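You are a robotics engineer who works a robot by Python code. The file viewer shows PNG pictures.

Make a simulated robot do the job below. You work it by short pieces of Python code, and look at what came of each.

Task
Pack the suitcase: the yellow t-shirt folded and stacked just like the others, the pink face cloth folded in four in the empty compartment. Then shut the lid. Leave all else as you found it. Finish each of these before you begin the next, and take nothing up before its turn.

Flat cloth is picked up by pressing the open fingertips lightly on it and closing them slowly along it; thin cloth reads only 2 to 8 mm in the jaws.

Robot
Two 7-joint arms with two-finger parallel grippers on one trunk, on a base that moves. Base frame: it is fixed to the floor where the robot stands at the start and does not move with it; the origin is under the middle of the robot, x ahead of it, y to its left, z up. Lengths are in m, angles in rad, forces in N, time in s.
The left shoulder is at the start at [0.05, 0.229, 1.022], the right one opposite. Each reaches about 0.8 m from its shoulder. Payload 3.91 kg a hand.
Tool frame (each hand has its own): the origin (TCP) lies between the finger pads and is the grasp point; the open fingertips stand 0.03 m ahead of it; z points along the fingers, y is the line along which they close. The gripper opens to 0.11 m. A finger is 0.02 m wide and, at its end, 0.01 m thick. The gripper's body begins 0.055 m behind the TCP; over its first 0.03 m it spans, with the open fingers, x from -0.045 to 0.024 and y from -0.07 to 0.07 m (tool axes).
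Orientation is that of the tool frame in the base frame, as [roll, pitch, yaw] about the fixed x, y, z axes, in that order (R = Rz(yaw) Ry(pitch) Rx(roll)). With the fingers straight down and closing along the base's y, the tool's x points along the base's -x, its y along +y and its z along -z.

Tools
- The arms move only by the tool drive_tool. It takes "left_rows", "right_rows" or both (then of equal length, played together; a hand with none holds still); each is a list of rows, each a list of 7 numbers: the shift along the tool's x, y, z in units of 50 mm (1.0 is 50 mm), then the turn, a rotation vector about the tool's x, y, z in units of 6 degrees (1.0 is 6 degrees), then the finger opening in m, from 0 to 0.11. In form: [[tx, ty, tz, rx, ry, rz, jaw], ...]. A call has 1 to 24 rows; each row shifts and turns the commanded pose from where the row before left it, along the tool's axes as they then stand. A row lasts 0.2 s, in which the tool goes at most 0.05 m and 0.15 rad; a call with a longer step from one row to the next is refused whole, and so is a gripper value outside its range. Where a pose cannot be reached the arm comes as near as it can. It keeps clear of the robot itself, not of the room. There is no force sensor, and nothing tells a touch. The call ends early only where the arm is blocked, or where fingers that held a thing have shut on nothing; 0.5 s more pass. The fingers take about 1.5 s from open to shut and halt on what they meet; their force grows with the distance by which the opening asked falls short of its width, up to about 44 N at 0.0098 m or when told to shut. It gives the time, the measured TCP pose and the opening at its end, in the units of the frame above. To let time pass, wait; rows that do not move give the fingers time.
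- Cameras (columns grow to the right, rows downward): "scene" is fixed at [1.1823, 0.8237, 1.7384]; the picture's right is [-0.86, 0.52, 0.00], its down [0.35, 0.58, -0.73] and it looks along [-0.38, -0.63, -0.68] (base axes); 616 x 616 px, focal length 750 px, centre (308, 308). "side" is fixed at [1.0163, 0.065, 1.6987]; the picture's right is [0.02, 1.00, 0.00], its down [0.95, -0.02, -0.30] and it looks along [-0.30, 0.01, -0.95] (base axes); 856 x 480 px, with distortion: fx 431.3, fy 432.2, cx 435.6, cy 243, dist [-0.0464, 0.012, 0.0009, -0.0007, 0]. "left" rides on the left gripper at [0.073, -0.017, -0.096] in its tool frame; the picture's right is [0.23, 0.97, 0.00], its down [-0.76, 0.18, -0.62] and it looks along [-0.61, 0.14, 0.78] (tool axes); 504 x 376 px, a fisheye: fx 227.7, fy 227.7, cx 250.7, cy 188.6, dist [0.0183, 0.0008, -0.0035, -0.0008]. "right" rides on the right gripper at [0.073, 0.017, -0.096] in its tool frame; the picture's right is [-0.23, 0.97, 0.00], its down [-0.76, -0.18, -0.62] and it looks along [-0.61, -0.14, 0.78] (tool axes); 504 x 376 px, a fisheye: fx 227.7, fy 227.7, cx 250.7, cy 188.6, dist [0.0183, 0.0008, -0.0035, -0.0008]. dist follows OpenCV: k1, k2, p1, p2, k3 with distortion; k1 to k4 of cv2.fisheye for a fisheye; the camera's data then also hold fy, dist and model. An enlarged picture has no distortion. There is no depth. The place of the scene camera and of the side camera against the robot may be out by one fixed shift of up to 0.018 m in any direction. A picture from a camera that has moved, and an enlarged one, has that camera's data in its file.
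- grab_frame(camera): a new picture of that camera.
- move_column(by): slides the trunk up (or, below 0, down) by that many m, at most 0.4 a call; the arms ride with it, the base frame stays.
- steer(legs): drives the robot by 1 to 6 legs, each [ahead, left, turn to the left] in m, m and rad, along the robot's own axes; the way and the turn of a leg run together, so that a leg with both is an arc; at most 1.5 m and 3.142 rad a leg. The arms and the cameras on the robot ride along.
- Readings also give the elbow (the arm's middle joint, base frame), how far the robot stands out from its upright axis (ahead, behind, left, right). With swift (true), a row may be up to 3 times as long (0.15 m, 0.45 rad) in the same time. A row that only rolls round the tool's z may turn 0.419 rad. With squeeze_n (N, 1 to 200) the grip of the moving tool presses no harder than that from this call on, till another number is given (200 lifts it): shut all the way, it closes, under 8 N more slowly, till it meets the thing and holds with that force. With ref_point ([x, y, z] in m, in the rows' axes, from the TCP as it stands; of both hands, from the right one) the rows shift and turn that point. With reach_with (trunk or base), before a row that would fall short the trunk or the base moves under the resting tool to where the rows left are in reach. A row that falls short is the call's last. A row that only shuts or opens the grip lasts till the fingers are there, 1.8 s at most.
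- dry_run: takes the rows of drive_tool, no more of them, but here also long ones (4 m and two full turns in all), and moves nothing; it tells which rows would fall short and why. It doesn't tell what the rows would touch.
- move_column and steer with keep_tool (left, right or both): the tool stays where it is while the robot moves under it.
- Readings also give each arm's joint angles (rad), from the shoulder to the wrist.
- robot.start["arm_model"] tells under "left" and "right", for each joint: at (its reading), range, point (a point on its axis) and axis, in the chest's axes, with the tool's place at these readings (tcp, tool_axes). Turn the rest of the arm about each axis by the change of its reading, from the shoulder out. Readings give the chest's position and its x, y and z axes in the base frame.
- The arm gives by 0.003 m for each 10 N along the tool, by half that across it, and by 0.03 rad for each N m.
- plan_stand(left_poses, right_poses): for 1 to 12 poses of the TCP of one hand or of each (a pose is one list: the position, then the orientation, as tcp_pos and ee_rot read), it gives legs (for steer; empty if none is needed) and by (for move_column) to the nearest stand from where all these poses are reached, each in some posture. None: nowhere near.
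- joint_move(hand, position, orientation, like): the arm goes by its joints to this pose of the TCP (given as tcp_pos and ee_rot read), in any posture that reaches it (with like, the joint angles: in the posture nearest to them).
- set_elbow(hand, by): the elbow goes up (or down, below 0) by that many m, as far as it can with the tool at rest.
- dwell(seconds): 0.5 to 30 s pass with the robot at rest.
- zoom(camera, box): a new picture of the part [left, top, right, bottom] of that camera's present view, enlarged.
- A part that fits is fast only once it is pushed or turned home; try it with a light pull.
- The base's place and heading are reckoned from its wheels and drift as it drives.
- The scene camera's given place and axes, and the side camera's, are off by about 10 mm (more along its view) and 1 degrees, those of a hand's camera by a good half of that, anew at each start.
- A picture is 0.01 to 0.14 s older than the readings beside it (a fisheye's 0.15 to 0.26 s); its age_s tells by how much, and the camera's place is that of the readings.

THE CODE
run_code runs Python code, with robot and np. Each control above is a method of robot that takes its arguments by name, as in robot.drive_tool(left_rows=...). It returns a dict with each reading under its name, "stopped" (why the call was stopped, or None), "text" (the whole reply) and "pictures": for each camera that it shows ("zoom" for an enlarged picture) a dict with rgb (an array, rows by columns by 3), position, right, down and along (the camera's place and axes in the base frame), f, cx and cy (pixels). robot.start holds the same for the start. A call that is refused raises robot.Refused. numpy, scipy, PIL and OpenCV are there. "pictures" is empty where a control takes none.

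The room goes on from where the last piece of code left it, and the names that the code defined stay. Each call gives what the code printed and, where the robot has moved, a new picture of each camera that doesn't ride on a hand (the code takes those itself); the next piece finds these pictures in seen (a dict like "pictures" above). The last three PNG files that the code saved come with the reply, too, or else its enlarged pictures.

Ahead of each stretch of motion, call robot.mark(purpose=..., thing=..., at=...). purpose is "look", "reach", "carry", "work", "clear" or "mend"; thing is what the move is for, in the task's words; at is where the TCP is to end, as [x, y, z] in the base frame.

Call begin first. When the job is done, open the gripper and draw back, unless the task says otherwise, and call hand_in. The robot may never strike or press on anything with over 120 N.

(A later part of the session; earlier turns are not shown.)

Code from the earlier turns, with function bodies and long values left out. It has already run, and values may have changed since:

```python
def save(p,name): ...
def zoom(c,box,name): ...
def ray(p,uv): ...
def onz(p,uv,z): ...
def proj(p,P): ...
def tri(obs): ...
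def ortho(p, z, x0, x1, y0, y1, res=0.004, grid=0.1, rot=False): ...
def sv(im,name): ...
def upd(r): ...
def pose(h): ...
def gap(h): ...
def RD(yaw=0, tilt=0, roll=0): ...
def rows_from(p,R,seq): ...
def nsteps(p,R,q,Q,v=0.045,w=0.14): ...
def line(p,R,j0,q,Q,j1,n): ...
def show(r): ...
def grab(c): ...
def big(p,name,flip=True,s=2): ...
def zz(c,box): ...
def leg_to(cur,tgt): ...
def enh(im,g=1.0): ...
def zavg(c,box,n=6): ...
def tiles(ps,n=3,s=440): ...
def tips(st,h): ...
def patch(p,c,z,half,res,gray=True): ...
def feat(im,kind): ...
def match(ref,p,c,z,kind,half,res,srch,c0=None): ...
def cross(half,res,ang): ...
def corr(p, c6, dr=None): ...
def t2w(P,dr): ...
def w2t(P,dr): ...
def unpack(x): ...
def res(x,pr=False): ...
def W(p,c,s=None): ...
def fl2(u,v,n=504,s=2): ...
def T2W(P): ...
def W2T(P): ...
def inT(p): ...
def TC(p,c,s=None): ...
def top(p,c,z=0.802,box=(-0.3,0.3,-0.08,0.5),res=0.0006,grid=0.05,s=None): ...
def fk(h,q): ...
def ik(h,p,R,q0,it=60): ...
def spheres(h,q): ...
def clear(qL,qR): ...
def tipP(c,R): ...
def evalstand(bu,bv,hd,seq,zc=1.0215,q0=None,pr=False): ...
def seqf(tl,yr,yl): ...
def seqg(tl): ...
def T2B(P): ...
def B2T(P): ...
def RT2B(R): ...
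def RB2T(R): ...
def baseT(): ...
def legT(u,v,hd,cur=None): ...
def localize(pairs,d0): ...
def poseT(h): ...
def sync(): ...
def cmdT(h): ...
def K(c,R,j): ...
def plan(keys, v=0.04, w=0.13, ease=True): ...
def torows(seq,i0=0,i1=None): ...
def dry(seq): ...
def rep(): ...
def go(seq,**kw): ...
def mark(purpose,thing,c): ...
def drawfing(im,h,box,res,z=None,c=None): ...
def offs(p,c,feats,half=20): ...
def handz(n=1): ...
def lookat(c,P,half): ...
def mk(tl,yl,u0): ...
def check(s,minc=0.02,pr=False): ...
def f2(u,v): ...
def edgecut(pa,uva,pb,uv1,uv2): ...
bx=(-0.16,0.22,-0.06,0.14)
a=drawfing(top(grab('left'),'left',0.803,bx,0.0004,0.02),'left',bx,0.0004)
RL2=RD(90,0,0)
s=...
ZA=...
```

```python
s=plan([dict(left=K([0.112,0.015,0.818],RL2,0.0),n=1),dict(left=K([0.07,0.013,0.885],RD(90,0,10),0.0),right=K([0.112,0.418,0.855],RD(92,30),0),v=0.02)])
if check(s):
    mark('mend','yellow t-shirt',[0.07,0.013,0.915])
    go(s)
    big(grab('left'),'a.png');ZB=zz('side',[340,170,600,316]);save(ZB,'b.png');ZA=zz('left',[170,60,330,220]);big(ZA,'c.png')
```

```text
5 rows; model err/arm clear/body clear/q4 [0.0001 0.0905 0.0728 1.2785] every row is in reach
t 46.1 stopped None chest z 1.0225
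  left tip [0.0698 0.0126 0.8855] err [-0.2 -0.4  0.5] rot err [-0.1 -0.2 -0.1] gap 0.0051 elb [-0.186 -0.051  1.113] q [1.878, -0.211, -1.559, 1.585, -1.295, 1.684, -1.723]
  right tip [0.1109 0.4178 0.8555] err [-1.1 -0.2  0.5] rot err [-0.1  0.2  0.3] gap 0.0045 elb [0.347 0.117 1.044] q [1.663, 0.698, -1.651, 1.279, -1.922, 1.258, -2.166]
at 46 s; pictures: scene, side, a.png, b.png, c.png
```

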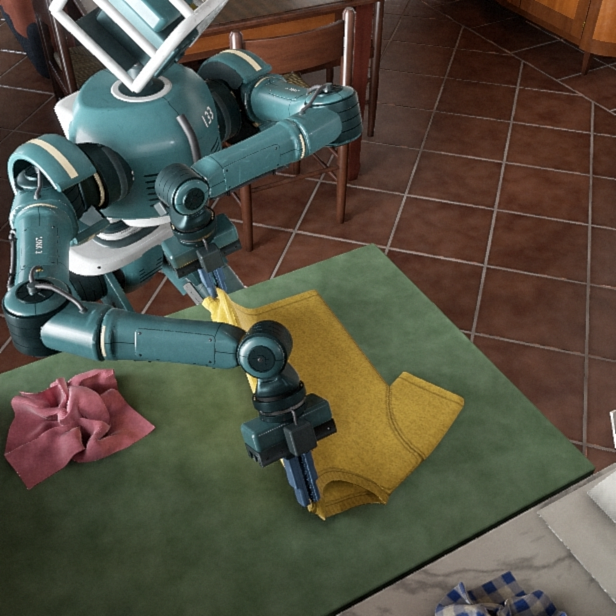

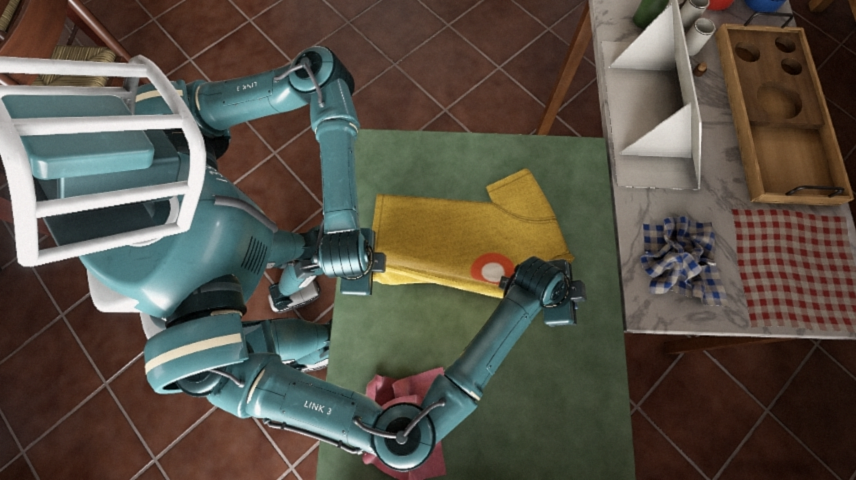

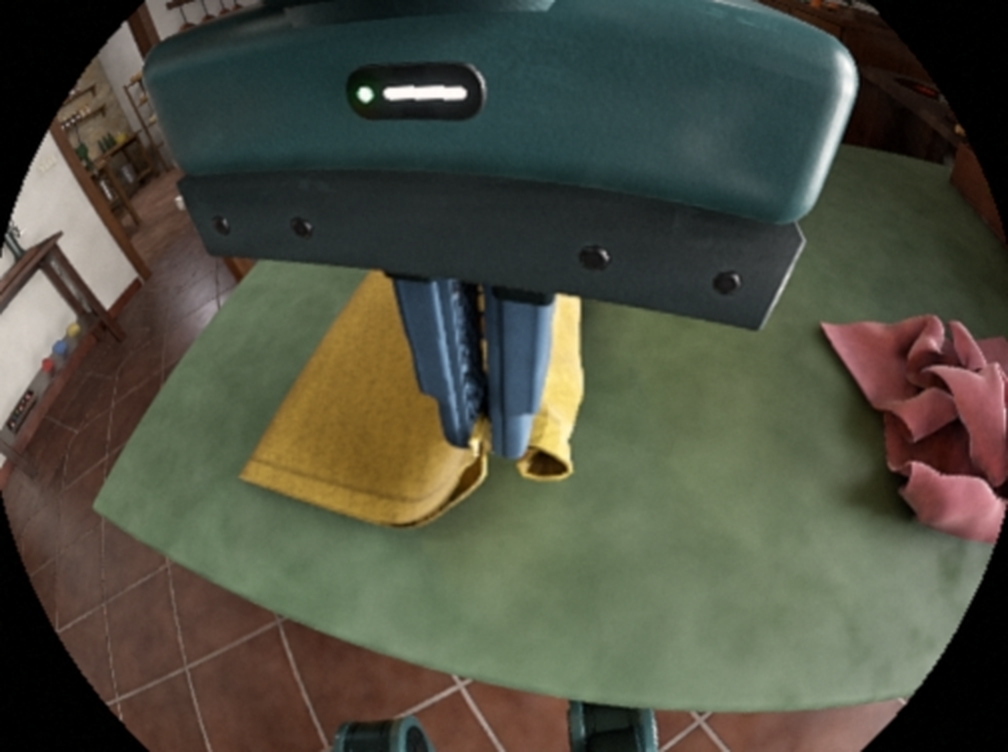

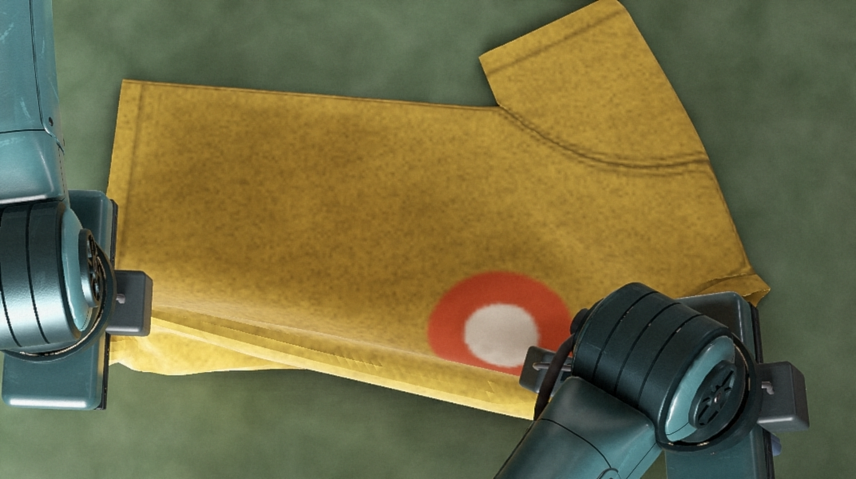

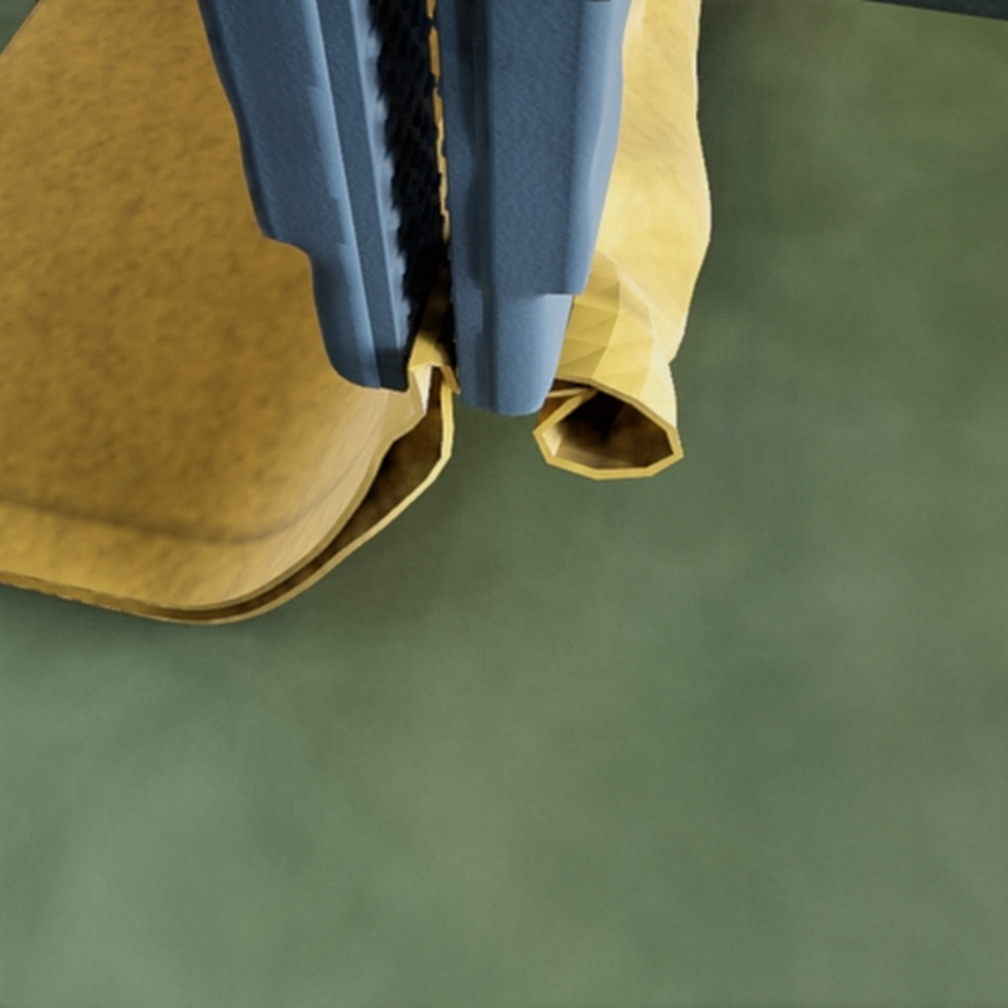

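```python
up=[dict(left=K([0.10,0.013,1.0],RD(90,0,-12),0.0),right=K([0.11,0.418,1.0],RD(92,36),0),v=0.035),
    dict(left=K([0.185,0.013,1.165],RD(90,0,-30),0.0),right=K([0.18,0.418,1.168],RD(92,45),0),v=0.035)]
dn=[dict(left=K([0.11,0.013,1.10],RD(90,0,-25),0.0),right=K([0.105,0.418,1.103],RD(95,44),0),v=0.03),
    dict(left=K([-0.145,0.013,0.82],RD(95,0,-30),0.0),right=K([-0.15,0.418,0.823],RD(108,48),0),v=0.03)]
ok=check(plan(up+dn),pr=True)
```

```text
[0.     0.0907 0.0724 1.2884] [ 1.89 -0.18 -1.5   1.59 -1.27  1.67 -1.73] [ 1.71  0.7  -1.64  1.29 -1.92  1.3  -2.17]
[0.     0.0924 0.0718 1.2906] [ 1.9  -0.15 -1.44  1.59 -1.25  1.66 -1.74] [ 1.75  0.7  -1.63  1.29 -1.91  1.33 -2.18]
[0.     0.096  0.0714 1.2841] [ 1.91 -0.12 -1.38  1.58 -1.22  1.65 -1.75] [ 1.8   0.69 -1.61  1.28 -1.9   1.37 -2.2 ]
[0.     0.1012 0.0709 1.2691] [ 1.91 -0.1  -1.33  1.57 -1.2   1.64 -1.76] [ 1.84  0.68 -1.6   1.27 -1.89  1.4  -2.22]
[0.     0.1075 0.0706 1.2452] [ 1.92 -0.08 -1.28  1.56 -1.17  1.62 -1.77] [ 1.88  0.67 -1.59  1.25 -1.89  1.43 -2.24]
[0.     0.1119 0.0713 1.2423] [ 1.95 -0.11 -1.23  1.49 -1.15  1.62 -1.77] [ 1.93  0.68 -1.57  1.24 -1.88  1.45 -2.27]
[0.     0.1165 0.0722 1.23  ] [ 1.98 -0.13 -1.18  1.43 -1.12  1.63 -1.78] [ 1.97  0.7  -1.56  1.23 -1.88  1.47 -2.3 ]
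[0.     0.1111 0.0733 1.2082] [ 2.01 -0.16 -1.13  1.35 -1.1   1.63 -1.79] [ 2.01  0.7  -1.55  1.21 -1.88  1.49 -2.34]
[0.     0.1065 0.0747 1.1767] [ 2.05 -0.2  -1.09  1.27 -1.08  1.63 -1.81] [ 2.06  0.7  -1.54  1.18 -1.88  1.51 -2.39]
[0.     0.101  0.0763 1.135 ] [ 2.09 -0.24 -1.05  1.17 -1.06  1.63 -1.82] [ 2.1   0.7  -1.53  1.13 -1.88  1.52 -2.44]
[0.     0.0966 0.0785 1.0711] [ 2.14 -0.28 -1.01  1.07 -1.05  1.63 -1.85] [ 2.14  0.69 -1.52  1.08 -1.88  1.53 -2.49]
[0.     0.1054 0.0746 1.1181] [ 2.09 -0.22 -1.03  1.17 -1.06  1.63 -1.83] [ 2.11  0.68 -1.52  1.12 -1.88  1.52 -2.45]
[0.     0.115  0.072  1.1463] [ 2.05 -0.16 -1.05  1.26 -1.06  1.63 -1.82] [ 2.08  0.67 -1.53  1.15 -1.89  1.5  -2.41]
[0.     0.1233 0.0703 1.1673] [ 2.01 -0.11 -1.06  1.35 -1.07  1.63 -1.81] [ 2.05  0.65 -1.54  1.17 -1.89  1.48 -2.37]
[0.     0.127  0.0697 1.1815] [ 1.98 -0.05 -1.08  1.42 -1.08  1.63 -1.8 ] [ 2.02  0.63 -1.54  1.18 -1.9   1.45 -2.34]
[0.     0.1338 0.0701 1.2151] [ 1.92  0.02 -1.1   1.53 -1.1   1.61 -1.79] [ 1.99  0.61 -1.55  1.22 -1.92  1.42 -2.29]
[0.     0.14   0.072  1.2385] [ 1.86  0.09 -1.11  1.62 -1.12  1.58 -1.79] [ 1.95  0.59 -1.57  1.24 -1.94  1.38 -2.25]
[0.     0.1443 0.0755 1.2521] [ 1.8   0.16 -1.13  1.71 -1.14  1.56 -1.8 ] [ 1.91  0.57 -1.58  1.25 -1.97  1.34 -2.21]
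[0.     0.1485 0.0804 1.2561] [ 1.75  0.24 -1.14  1.78 -1.16  1.54 -1.82] [ 1.88  0.54 -1.59  1.26 -2.    1.31 -2.18]
[0.     0.1526 0.0868 1.2505] [ 1.69  0.31 -1.15  1.84 -1.19  1.52 -1.84] [ 1.84  0.51 -1.61  1.25 -2.03  1.27 -2.15]
[0.     0.1564 0.0944 1.2353] [ 1.64  0.38 -1.17  1.9  -1.21  1.5  -1.87] [ 1.8   0.47 -1.62  1.24 -2.06  1.23 -2.12]
[0.     0.1598 0.1032 1.2103] [ 1.58  0.45 -1.18  1.94 -1.24  1.48 -1.91] [ 1.77  0.43 -1.64  1.21 -2.09  1.19 -2.09]
[0.     0.1625 0.1131 1.175 ] [ 1.53  0.52 -1.19  1.98 -1.27  1.46 -1.96] [ 1.73  0.38 -1.65  1.17 -2.12  1.15 -2.07]
[0.     0.1642 0.124  1.1287] [ 1.47  0.59 -1.2   2.01 -1.29  1.45 -2.02] [ 1.69  0.33 -1.66  1.13 -2.14  1.11 -2.06]
[0.     0.1657 0.1357 1.0703] [ 1.42  0.66 -1.21  2.02 -1.31  1.42 -2.08] [ 1.65  0.28 -1.68  1.07 -2.17  1.07 -2.05]
[0.     0.1669 0.1482 0.9981] [ 1.36  0.73 -1.22  2.03 -1.34  1.4  -2.15] [ 1.61  0.21 -1.69  1.   -2.19  1.02 -2.04]
[0.     0.1678 0.1615 0.909 ] [ 1.31  0.78 -1.23  2.02 -1.35  1.38 -2.23] [ 1.57  0.15 -1.7   0.91 -2.21  0.97 -2.05]
[0.     0.1681 0.1753 0.7971] [ 1.26  0.84 -1.24  2.   -1.37  1.35 -2.31] [ 1.53  0.07 -1.71  0.8  -2.22  0.91 -2.07]
28 rows; model err/arm clear/body clear/q4 [0.     0.0907 0.0697 0.7971] every row is in reach
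at 46 s; pictures: scene, side
```

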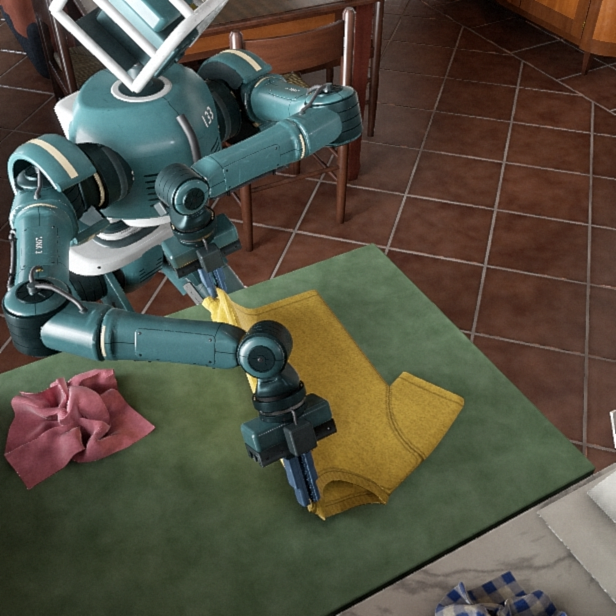

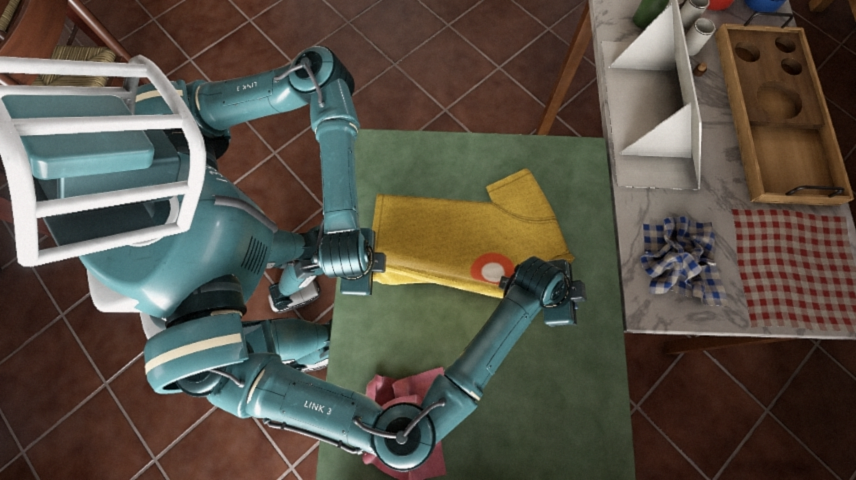

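```python
mark('work','yellow t-shirt',[0.18,0.397,1.19])
go(plan(up))
big(grab('left'),'a.png');big(grab('right'),'b.png')
```

```text
t 49.1 stopped None chest z 1.0221
  left tip [0.1853 0.0129 1.1657] err [ 0.3 -0.1  0.7] rot err [ 0.   0.4 -0.1] gap 0.0051 elb [-0.154 -0.087  1.191] q [2.149, -0.279, -1.011, 1.059, -1.044, 1.639, -1.85]
  right tip [0.1799 0.418  1.1689] err [-0.1  0.   0.9] rot err [ 0.   0.1 -0.2] gap 0.0045 elb [0.358 0.079 1.161] q [2.149, 0.688, -1.531, 1.08, -1.873, 1.532, -2.487]
at 50 s; pictures: scene, side, a.png, b.png
```

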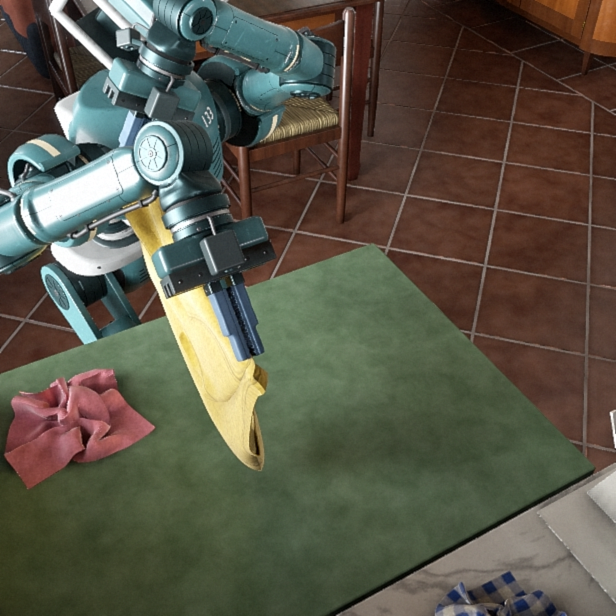

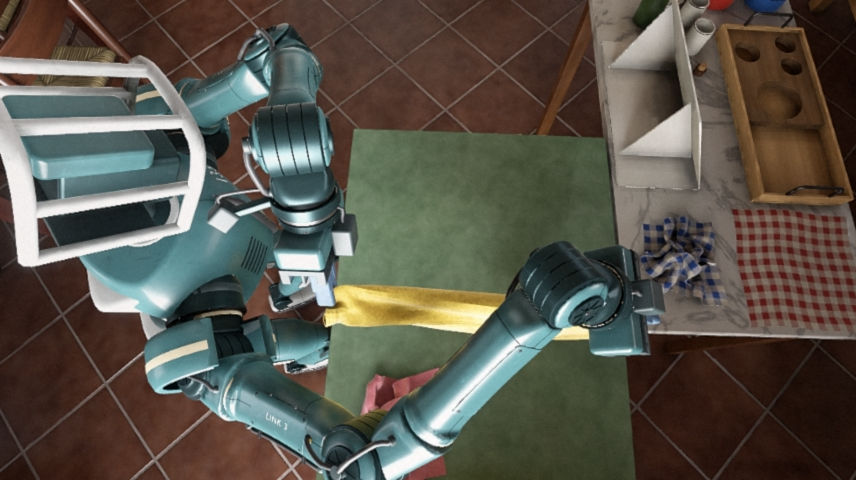

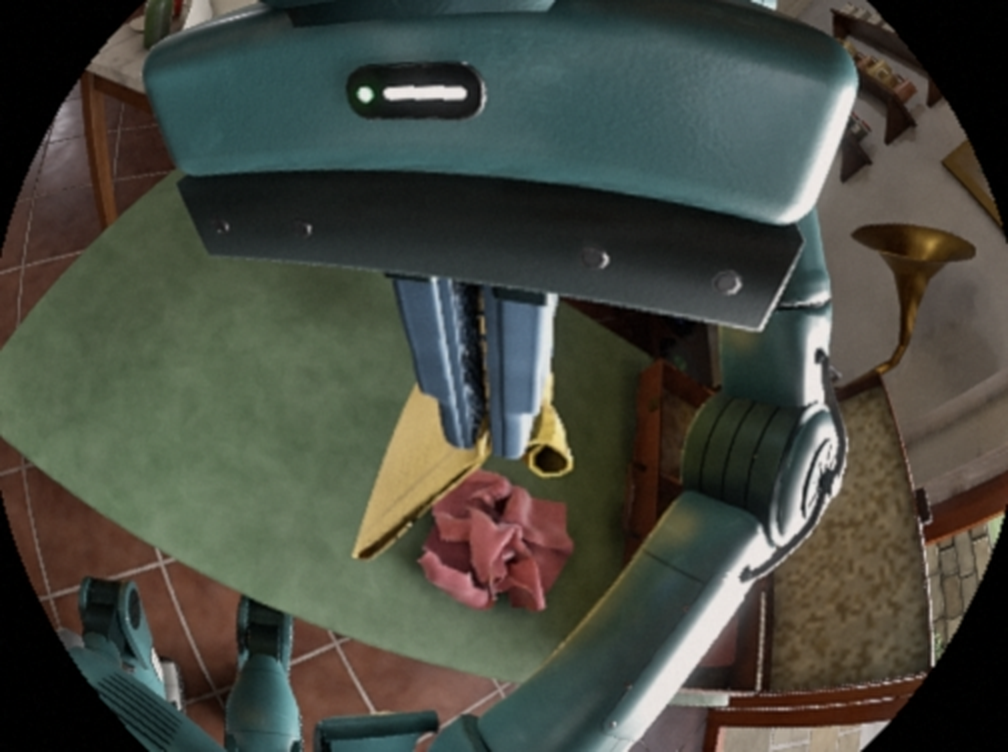

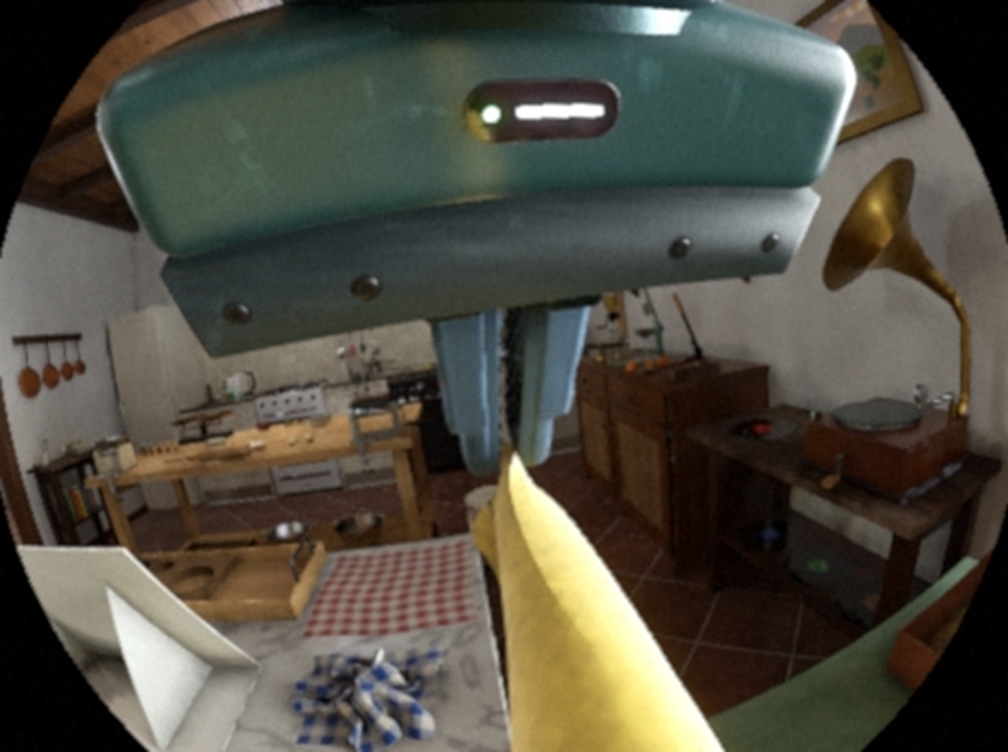

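```python
mark('work','yellow t-shirt',[-0.15,0.396,0.843])
s=plan([dict(left=K([0.17,0.013,1.128],RD(90,0,-28),0.0),right=K([0.165,0.418,1.131],RD(93,45),0),v=0.03),
        dict(left=K([0.11,0.013,1.095],RD(90,0,-25),0.0),right=K([0.105,0.418,1.098],RD(95,44),0),v=0.025),
        dict(left=K([0.0,0.013,0.975],RD(92,0,-25),0.0),right=K([-0.005,0.418,0.978],RD(101,45),0),v=0.03)])
go(s)
big(grab('left'),'a.png')
```

```text
t 52.4 stopped None chest z 1.0214
  left tip [-0.0004  0.0126  0.9751] err [-0.4 -0.4  0.1] rot err [ 0.  -0.2  0.1] gap 0.0051 elb [-0.351 -0.103  1.063] q [1.688, 0.346, -1.19, 1.876, -1.199, 1.511, -1.859]
  right tip [-0.0057  0.4187  0.9789] err [-0.7  0.7  0.9] rot err [-0.   0.1 -0. ] gap 0.0045 elb [0.283 0.119 1.094] q [1.834, 0.48, -1.648, 1.23, -2.009, 1.225, -2.136]
at 52 s; pictures: scene, side, a.png
```

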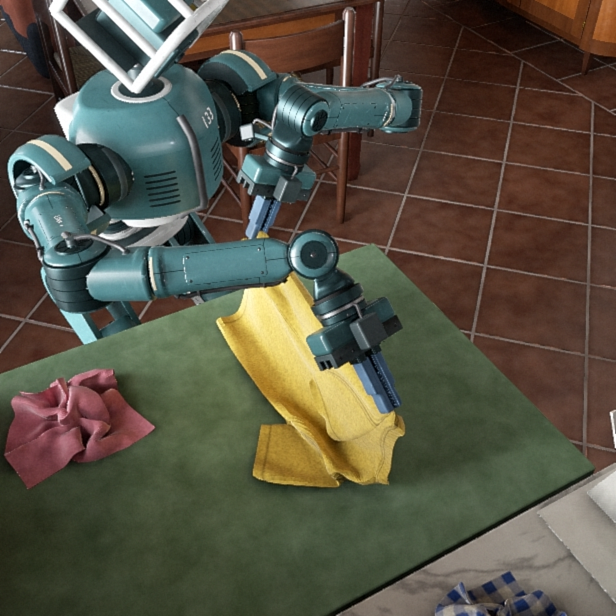

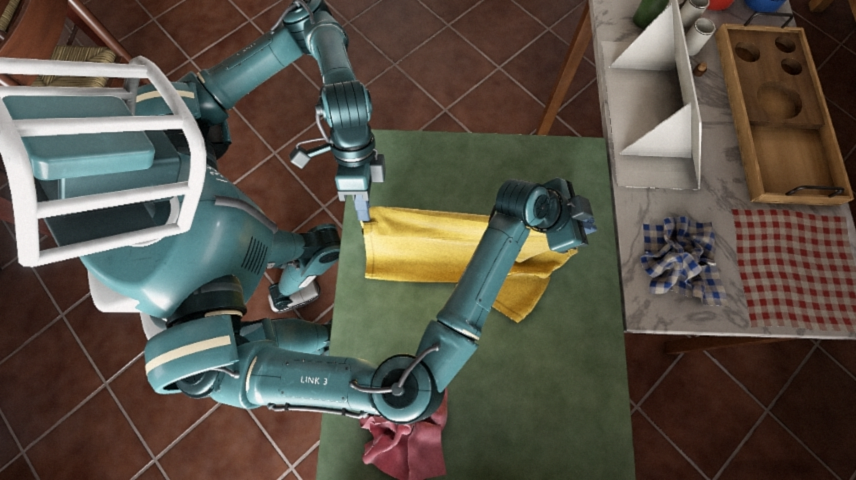

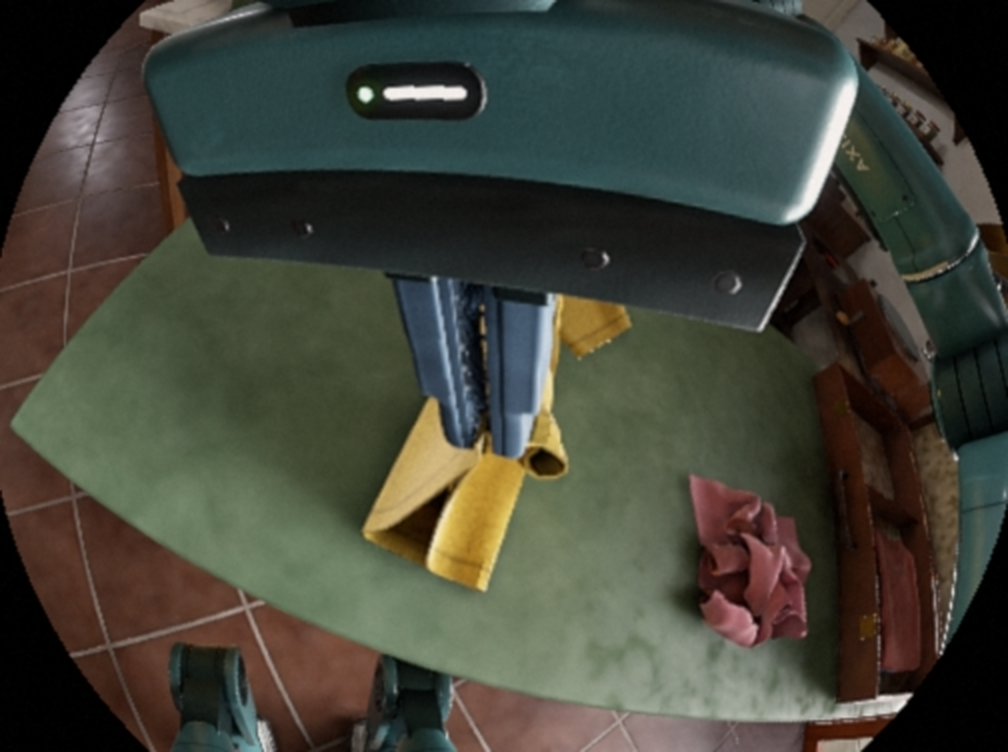

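```python
sdT=TC(seen['side'],'side');print(onz(sdT,[(364,277),(462,283),(517,322)],0.803))
print(onz(TC(grab('left'),'left'),[f2(486,590)],0.803))
for a,yr,tl in[(-0.18,112,50),(-0.195,115,52),(-0.21,118,55)]:
    s=plan([dict(left=K([a+0.06,0.013,0.875],RD(92,0,-30),0.0),right=K([a+0.055,0.416,0.878],RD(yr-4,tl-2),0),v=0.03),dict(left=K([a,0.013,0.815],RD(92,0,-35),0.0),right=K([a-0.005,0.416,0.818],RD(yr,tl),0),v=0.03)]);check(s)
save(zz('scene',[200,260,440,500]),'a.png')
```

```text
[[ 0.0693 -0.0064  0.803 ]
 [ 0.0738  0.2011  0.803 ]
 [ 0.1509  0.316   0.803 ]]
[[ 0.0761 -0.006   0.803 ]]
9 rows; model err/arm clear/body clear/q4 [0.0001 0.1572 0.099  0.6493] every row is in reach
9 rows; model err/arm clear/body clear/q4 [0.0001 0.1578 0.1001 0.6071] every row is in reach
10 rows; model err/arm clear/body clear/q4 [0.0002 0.1576 0.0995 0.578 ] every row is in reach
at 54 s; pictures: scene, side, a.png
```

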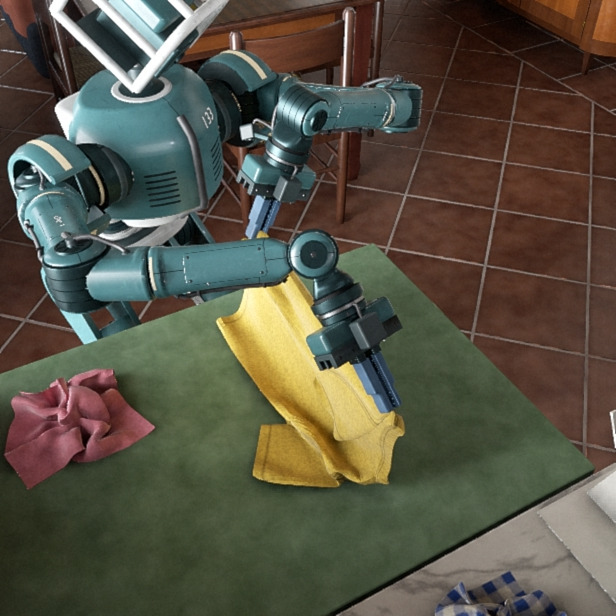

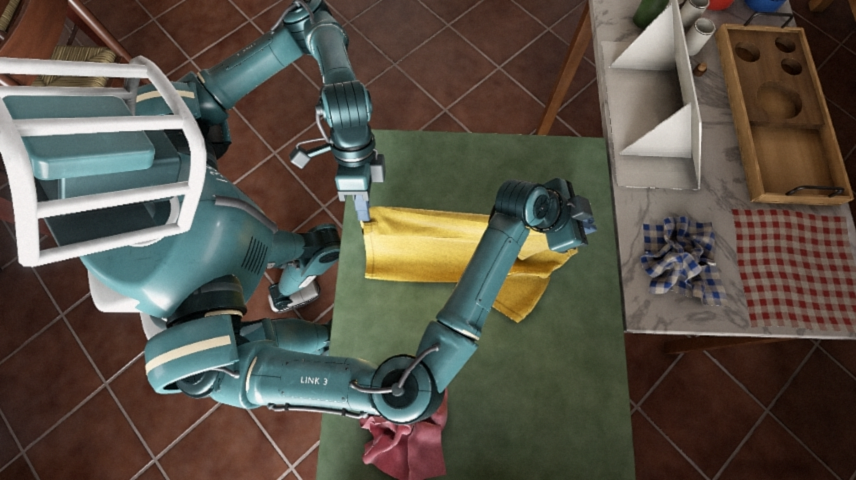

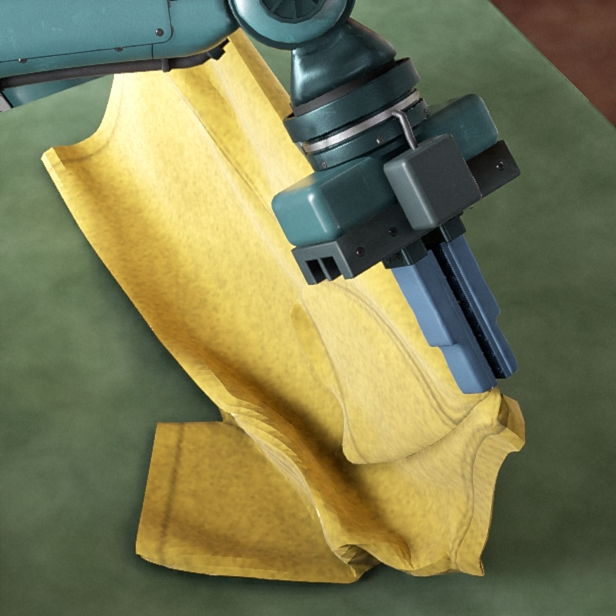

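```python
a=-0.19
s=plan([dict(left=K([a+0.06,0.013,0.88],RD(92,0,-28),0.0),right=K([a+0.05,0.416,0.883],RD(110,50),0),v=0.03),dict(left=K([a,0.013,0.815],RD(92,0,-30),0.0),right=K([a-0.01,0.416,0.818],RD(114,52),0),v=0.025)])
if check(s):
    mark('work','yellow t-shirt',[a,0.394,0.836])
    go(s)
    big(grab('left'),'a.png');save(zz('scene',[220,240,520,540]),'b.png');save(zz('side',[340,120,620,320]),'c.png')
```

```text
10 rows; model err/arm clear/body clear/q4 [0.0001 0.1566 0.0994 0.594 ] every row is in reach
t 56.3 stopped None chest z 1.0214
  left tip [-0.191   0.0129  0.8153] err [-1.  -0.1  0.3] rot err [-0.1  0.1 -0.1] gap 0.0051 elb [-0.452 -0.247  0.964] q [1.253, 0.913, -1.225, 1.922, -1.3, 1.41, -2.513]
  right tip [-0.2005  0.4155  0.8185] err [-0.5 -0.5  0.5] rot err [-0.1  0.2 -0.2] gap 0.0042 elb [0.115 0.089 0.996] q [1.501, -0.075, -1.738, 0.595, -2.204, 0.757, -2.15]
at 56 s; pictures: scene, side, a.png, b.png, c.png
```

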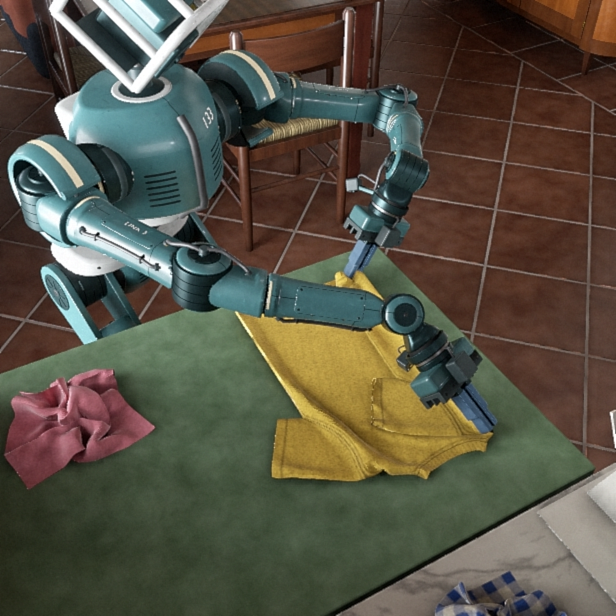

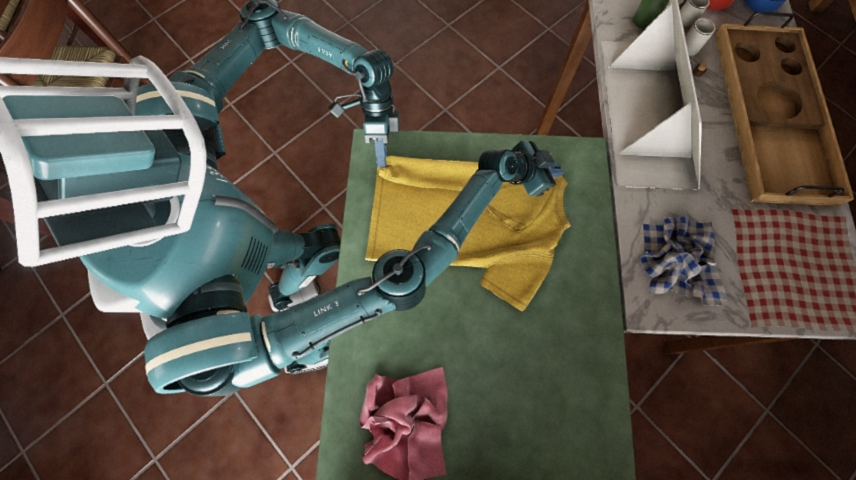

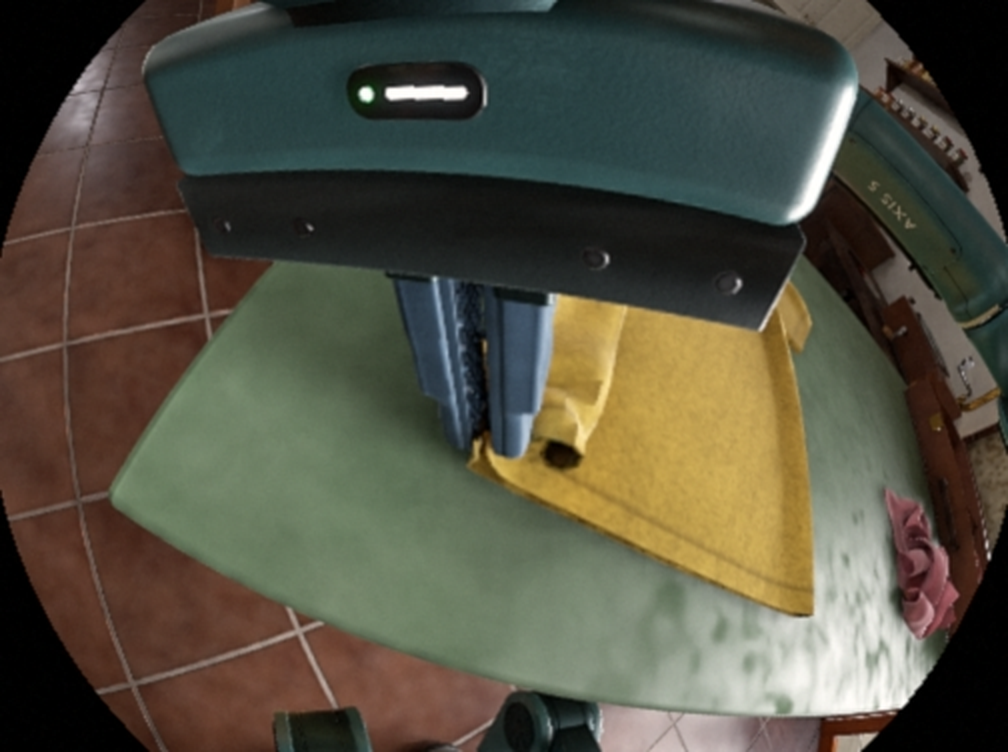

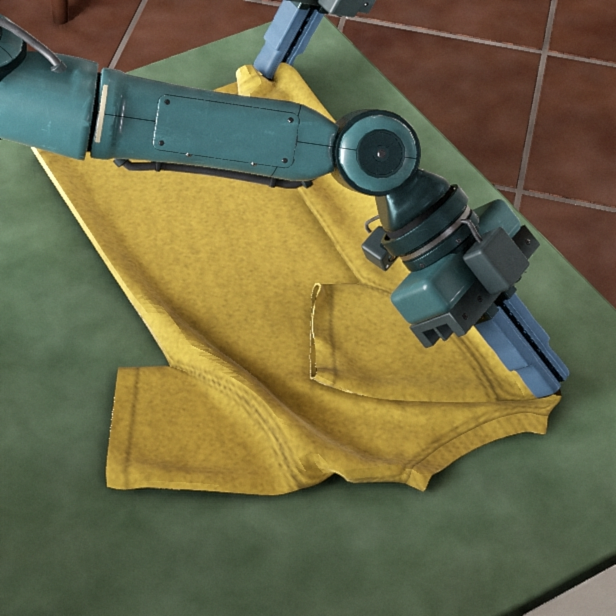

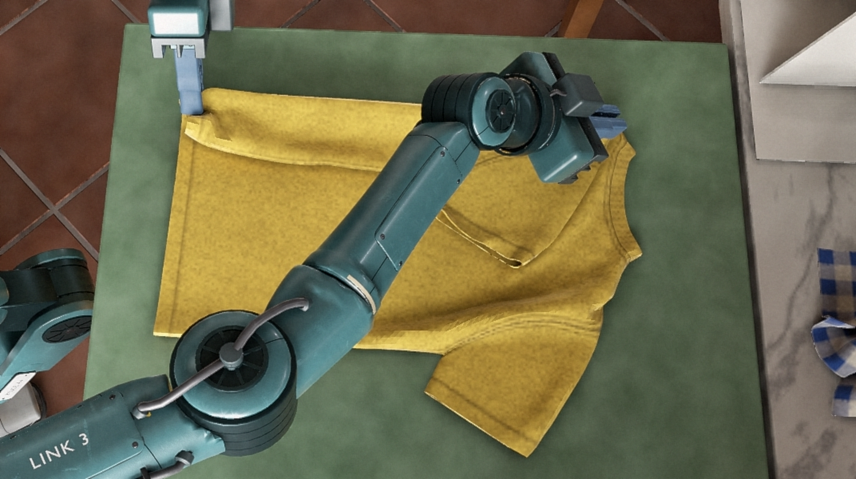

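```python
cL=cmdT('left');cR=cmdT('right')
s=plan([dict(left=K(cL[0]+[0.004,0,0.002],cL[1],0.026),right=K(cR[0]+[0,0,0.002],cR[1],0.026),n=2),
        dict(left=K(cL[0]+[-0.004,-0.004,0.035],cL[1],0.03),right=K(cR[0]+[0.01,-0.015,0.035],cR[1],0.03),n=2),
        dict(left=K([-0.07,0.005,0.885],RD(90,0,-12),0.036),right=K([-0.03,0.35,0.90],RD(95,32),0.036)),
        dict(left=K([0.035,0.008,0.86],RD(90,0,0),0.036),right=K([0.09,0.30,0.87],RD(68,8),0.036))])
if check(s):
    mark('reach','yellow t-shirt',[0.09,0.296,0.90])
    go(s)
    big(grab('left'),'a.png');save(zz('scene',[220,240,520,540]),'b.png');sv(top(zz('side',[340,120,620,320]),'side',0.805,(-0.26,0.2,-0.05,0.47),0.0005,0.05),'c.png')
```

```text
14 rows; model err/arm clear/body clear/q4 [0.0001 0.1382 0.0652 0.5958] every row is in reach
t 59.7 stopped None chest z 1.0196
  left tip [0.0341 0.0079 0.8599] err [-0.9 -0.1 -0.1] rot err [-0.1 -0.   0.2] gap 0.036 elb [-0.258 -0.053  1.05 ] q [1.662, 0.01, -1.456, 1.799, -1.454, 1.665, -1.707]
  right tip [0.0889 0.3    0.8706] err [-1.1 -0.   0.6] rot err [0.3 0.1 0.1] gap 0.0357 elb [0.335 0.118 1.056] q [1.714, 0.658, -1.576, 1.388, -1.616, 1.655, -1.67]
at 60 s; pictures: scene, side, a.png, b.png, c.png
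```

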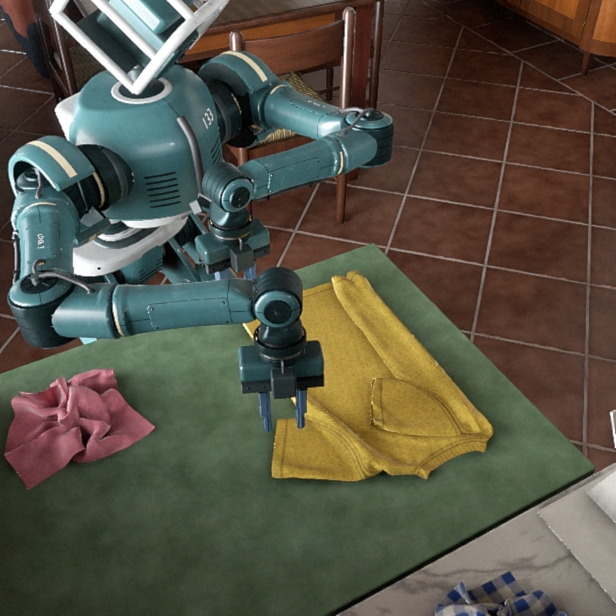

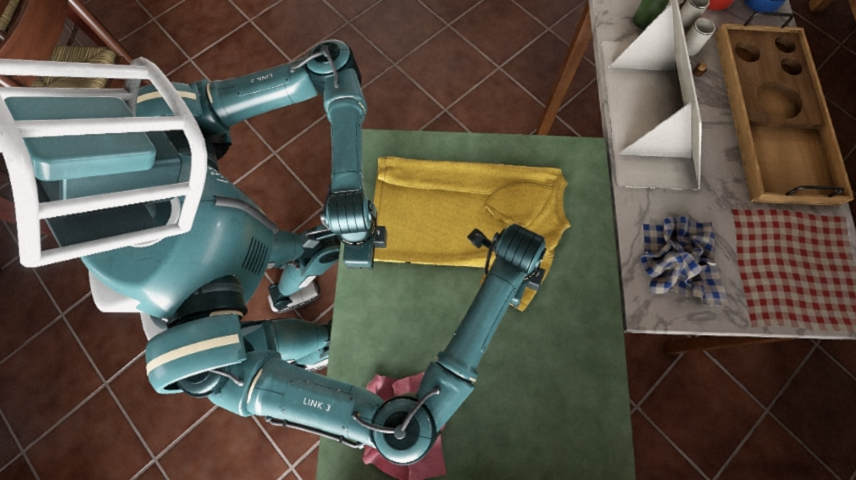

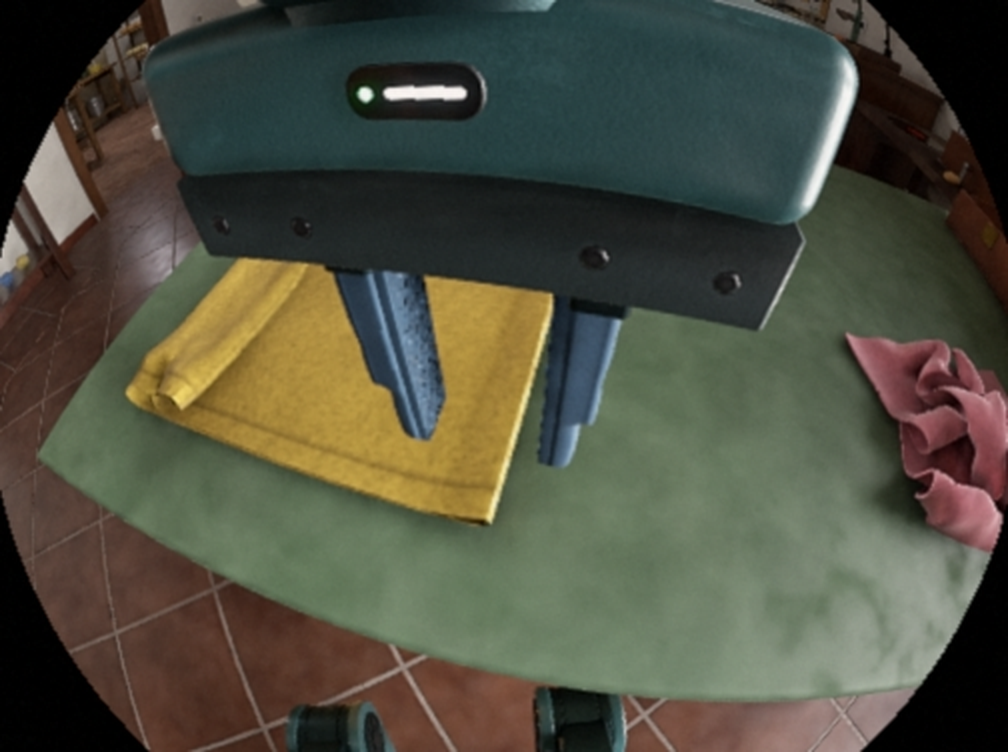

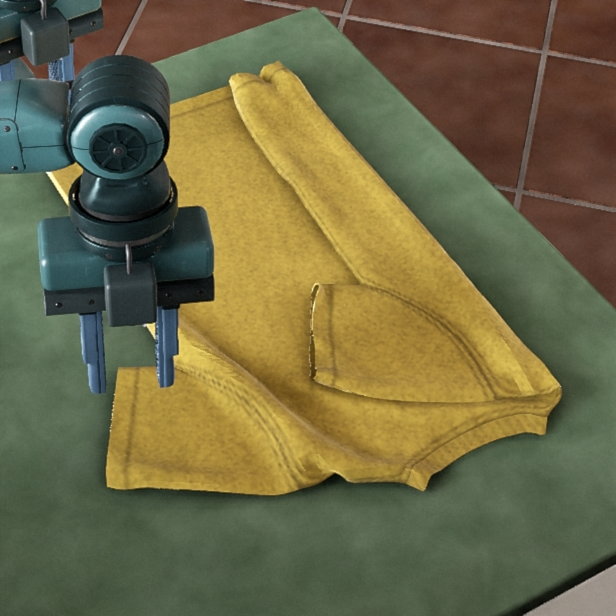

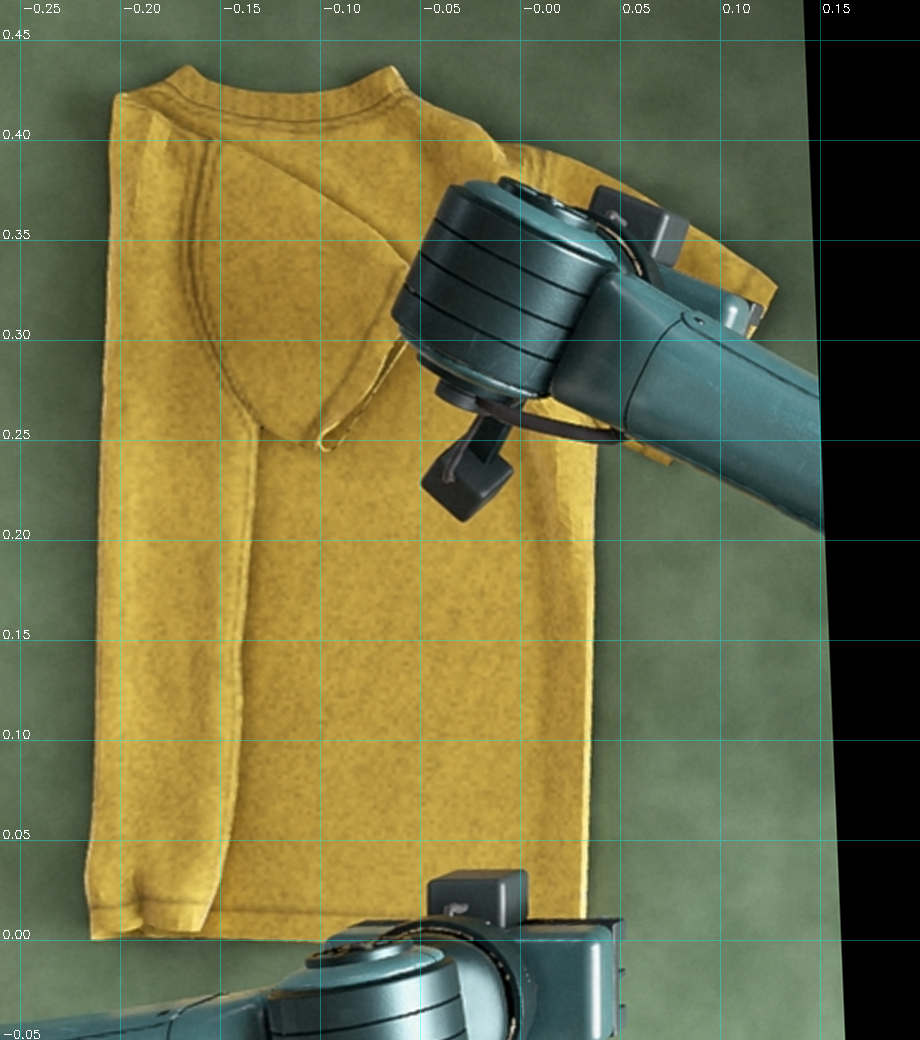

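```python
bx=(-0.05,0.2,-0.06,0.1);a=drawfing(top(grab('left'),'left',0.803,bx,0.0004,0.02),'left',bx,0.0004)
bx=(-0.05,0.2,0.22,0.42);b=drawfing(top(grab('right'),'right',0.803,bx,0.0004,0.02),'right',bx,0.0004)
sv(np.vstack([b,a]),'a.png');big(grab('right'),'b.png')
```

```text
at 60 s; pictures: a.png, b.png
```

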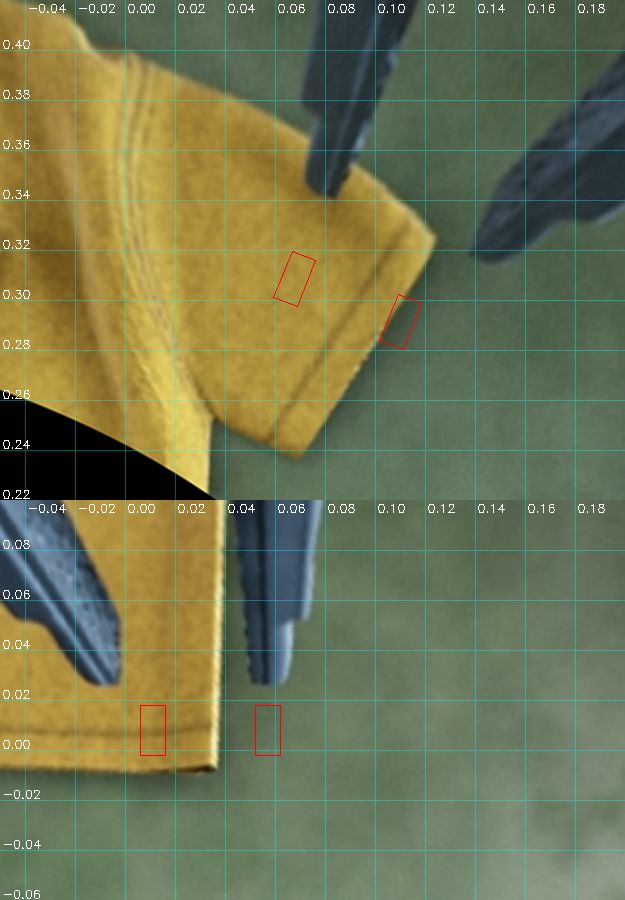

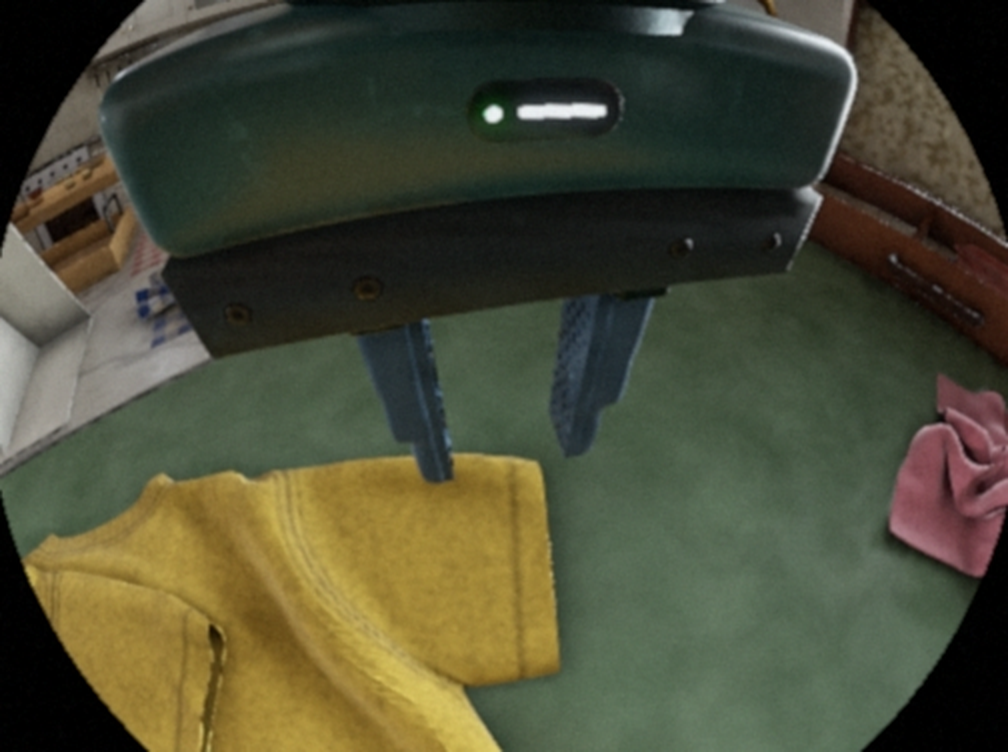

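```python
RLa=RD(90,0,3);RRa=RD(59,0,3);nin=np.array([-np.cos(np.radians(31)),np.sin(np.radians(31)),0])
pL=np.array([0.0275,0.007,0.7988]);pR=np.array([0.1013,0.3037,0.8003])
s=plan([dict(left=K(pL+[0,0,0.015],RLa,0.03),right=K(pR+[0,0,0.015],RRa,0.03)),dict(left=K(pL,RLa,0.03),right=K(pR,RRa,0.03),n=3),
        dict(left=K(pL+[-0.009,0,0],RLa,0.0),right=K(pR+nin*0.009,RRa,0.0),n=7),dict(left=K(pL+[-0.009,0,0.0005],RLa,0.0),right=K(pR+nin*0.009+[0,0,0.0005],RRa,0.0),n=2)])
if check(s):
    mark('reach','yellow t-shirt',pR+[0,0,0.03])
    go(s);sv(handz(),'a.png')
```

```text
14 rows; model err/arm clear/body clear/q4 [0.     0.1502 0.0643 1.2903] every row is in reach
t 62.6 stopped None chest z 1.0196
  left tip [0.0193 0.0068 0.8015] err [ 0.8 -0.2  2.2] rot err [ 0.3 -0.1  0.1] gap 0.0039 elb [-0.264 -0.053  1.025] q [1.588, 0.031, -1.581, 1.836, -1.567, 1.607, -1.703]
  right tip [0.0933 0.3076 0.8037] err [-0.3 -0.8  2.9] rot err [ 0.3  0.2 -0.3] gap 0.0039 elb [0.342 0.119 1.02 ] q [1.571, 0.684, -1.559, 1.299, -1.573, 1.524, -1.613]
at 63 s; pictures: scene, side, a.png
```

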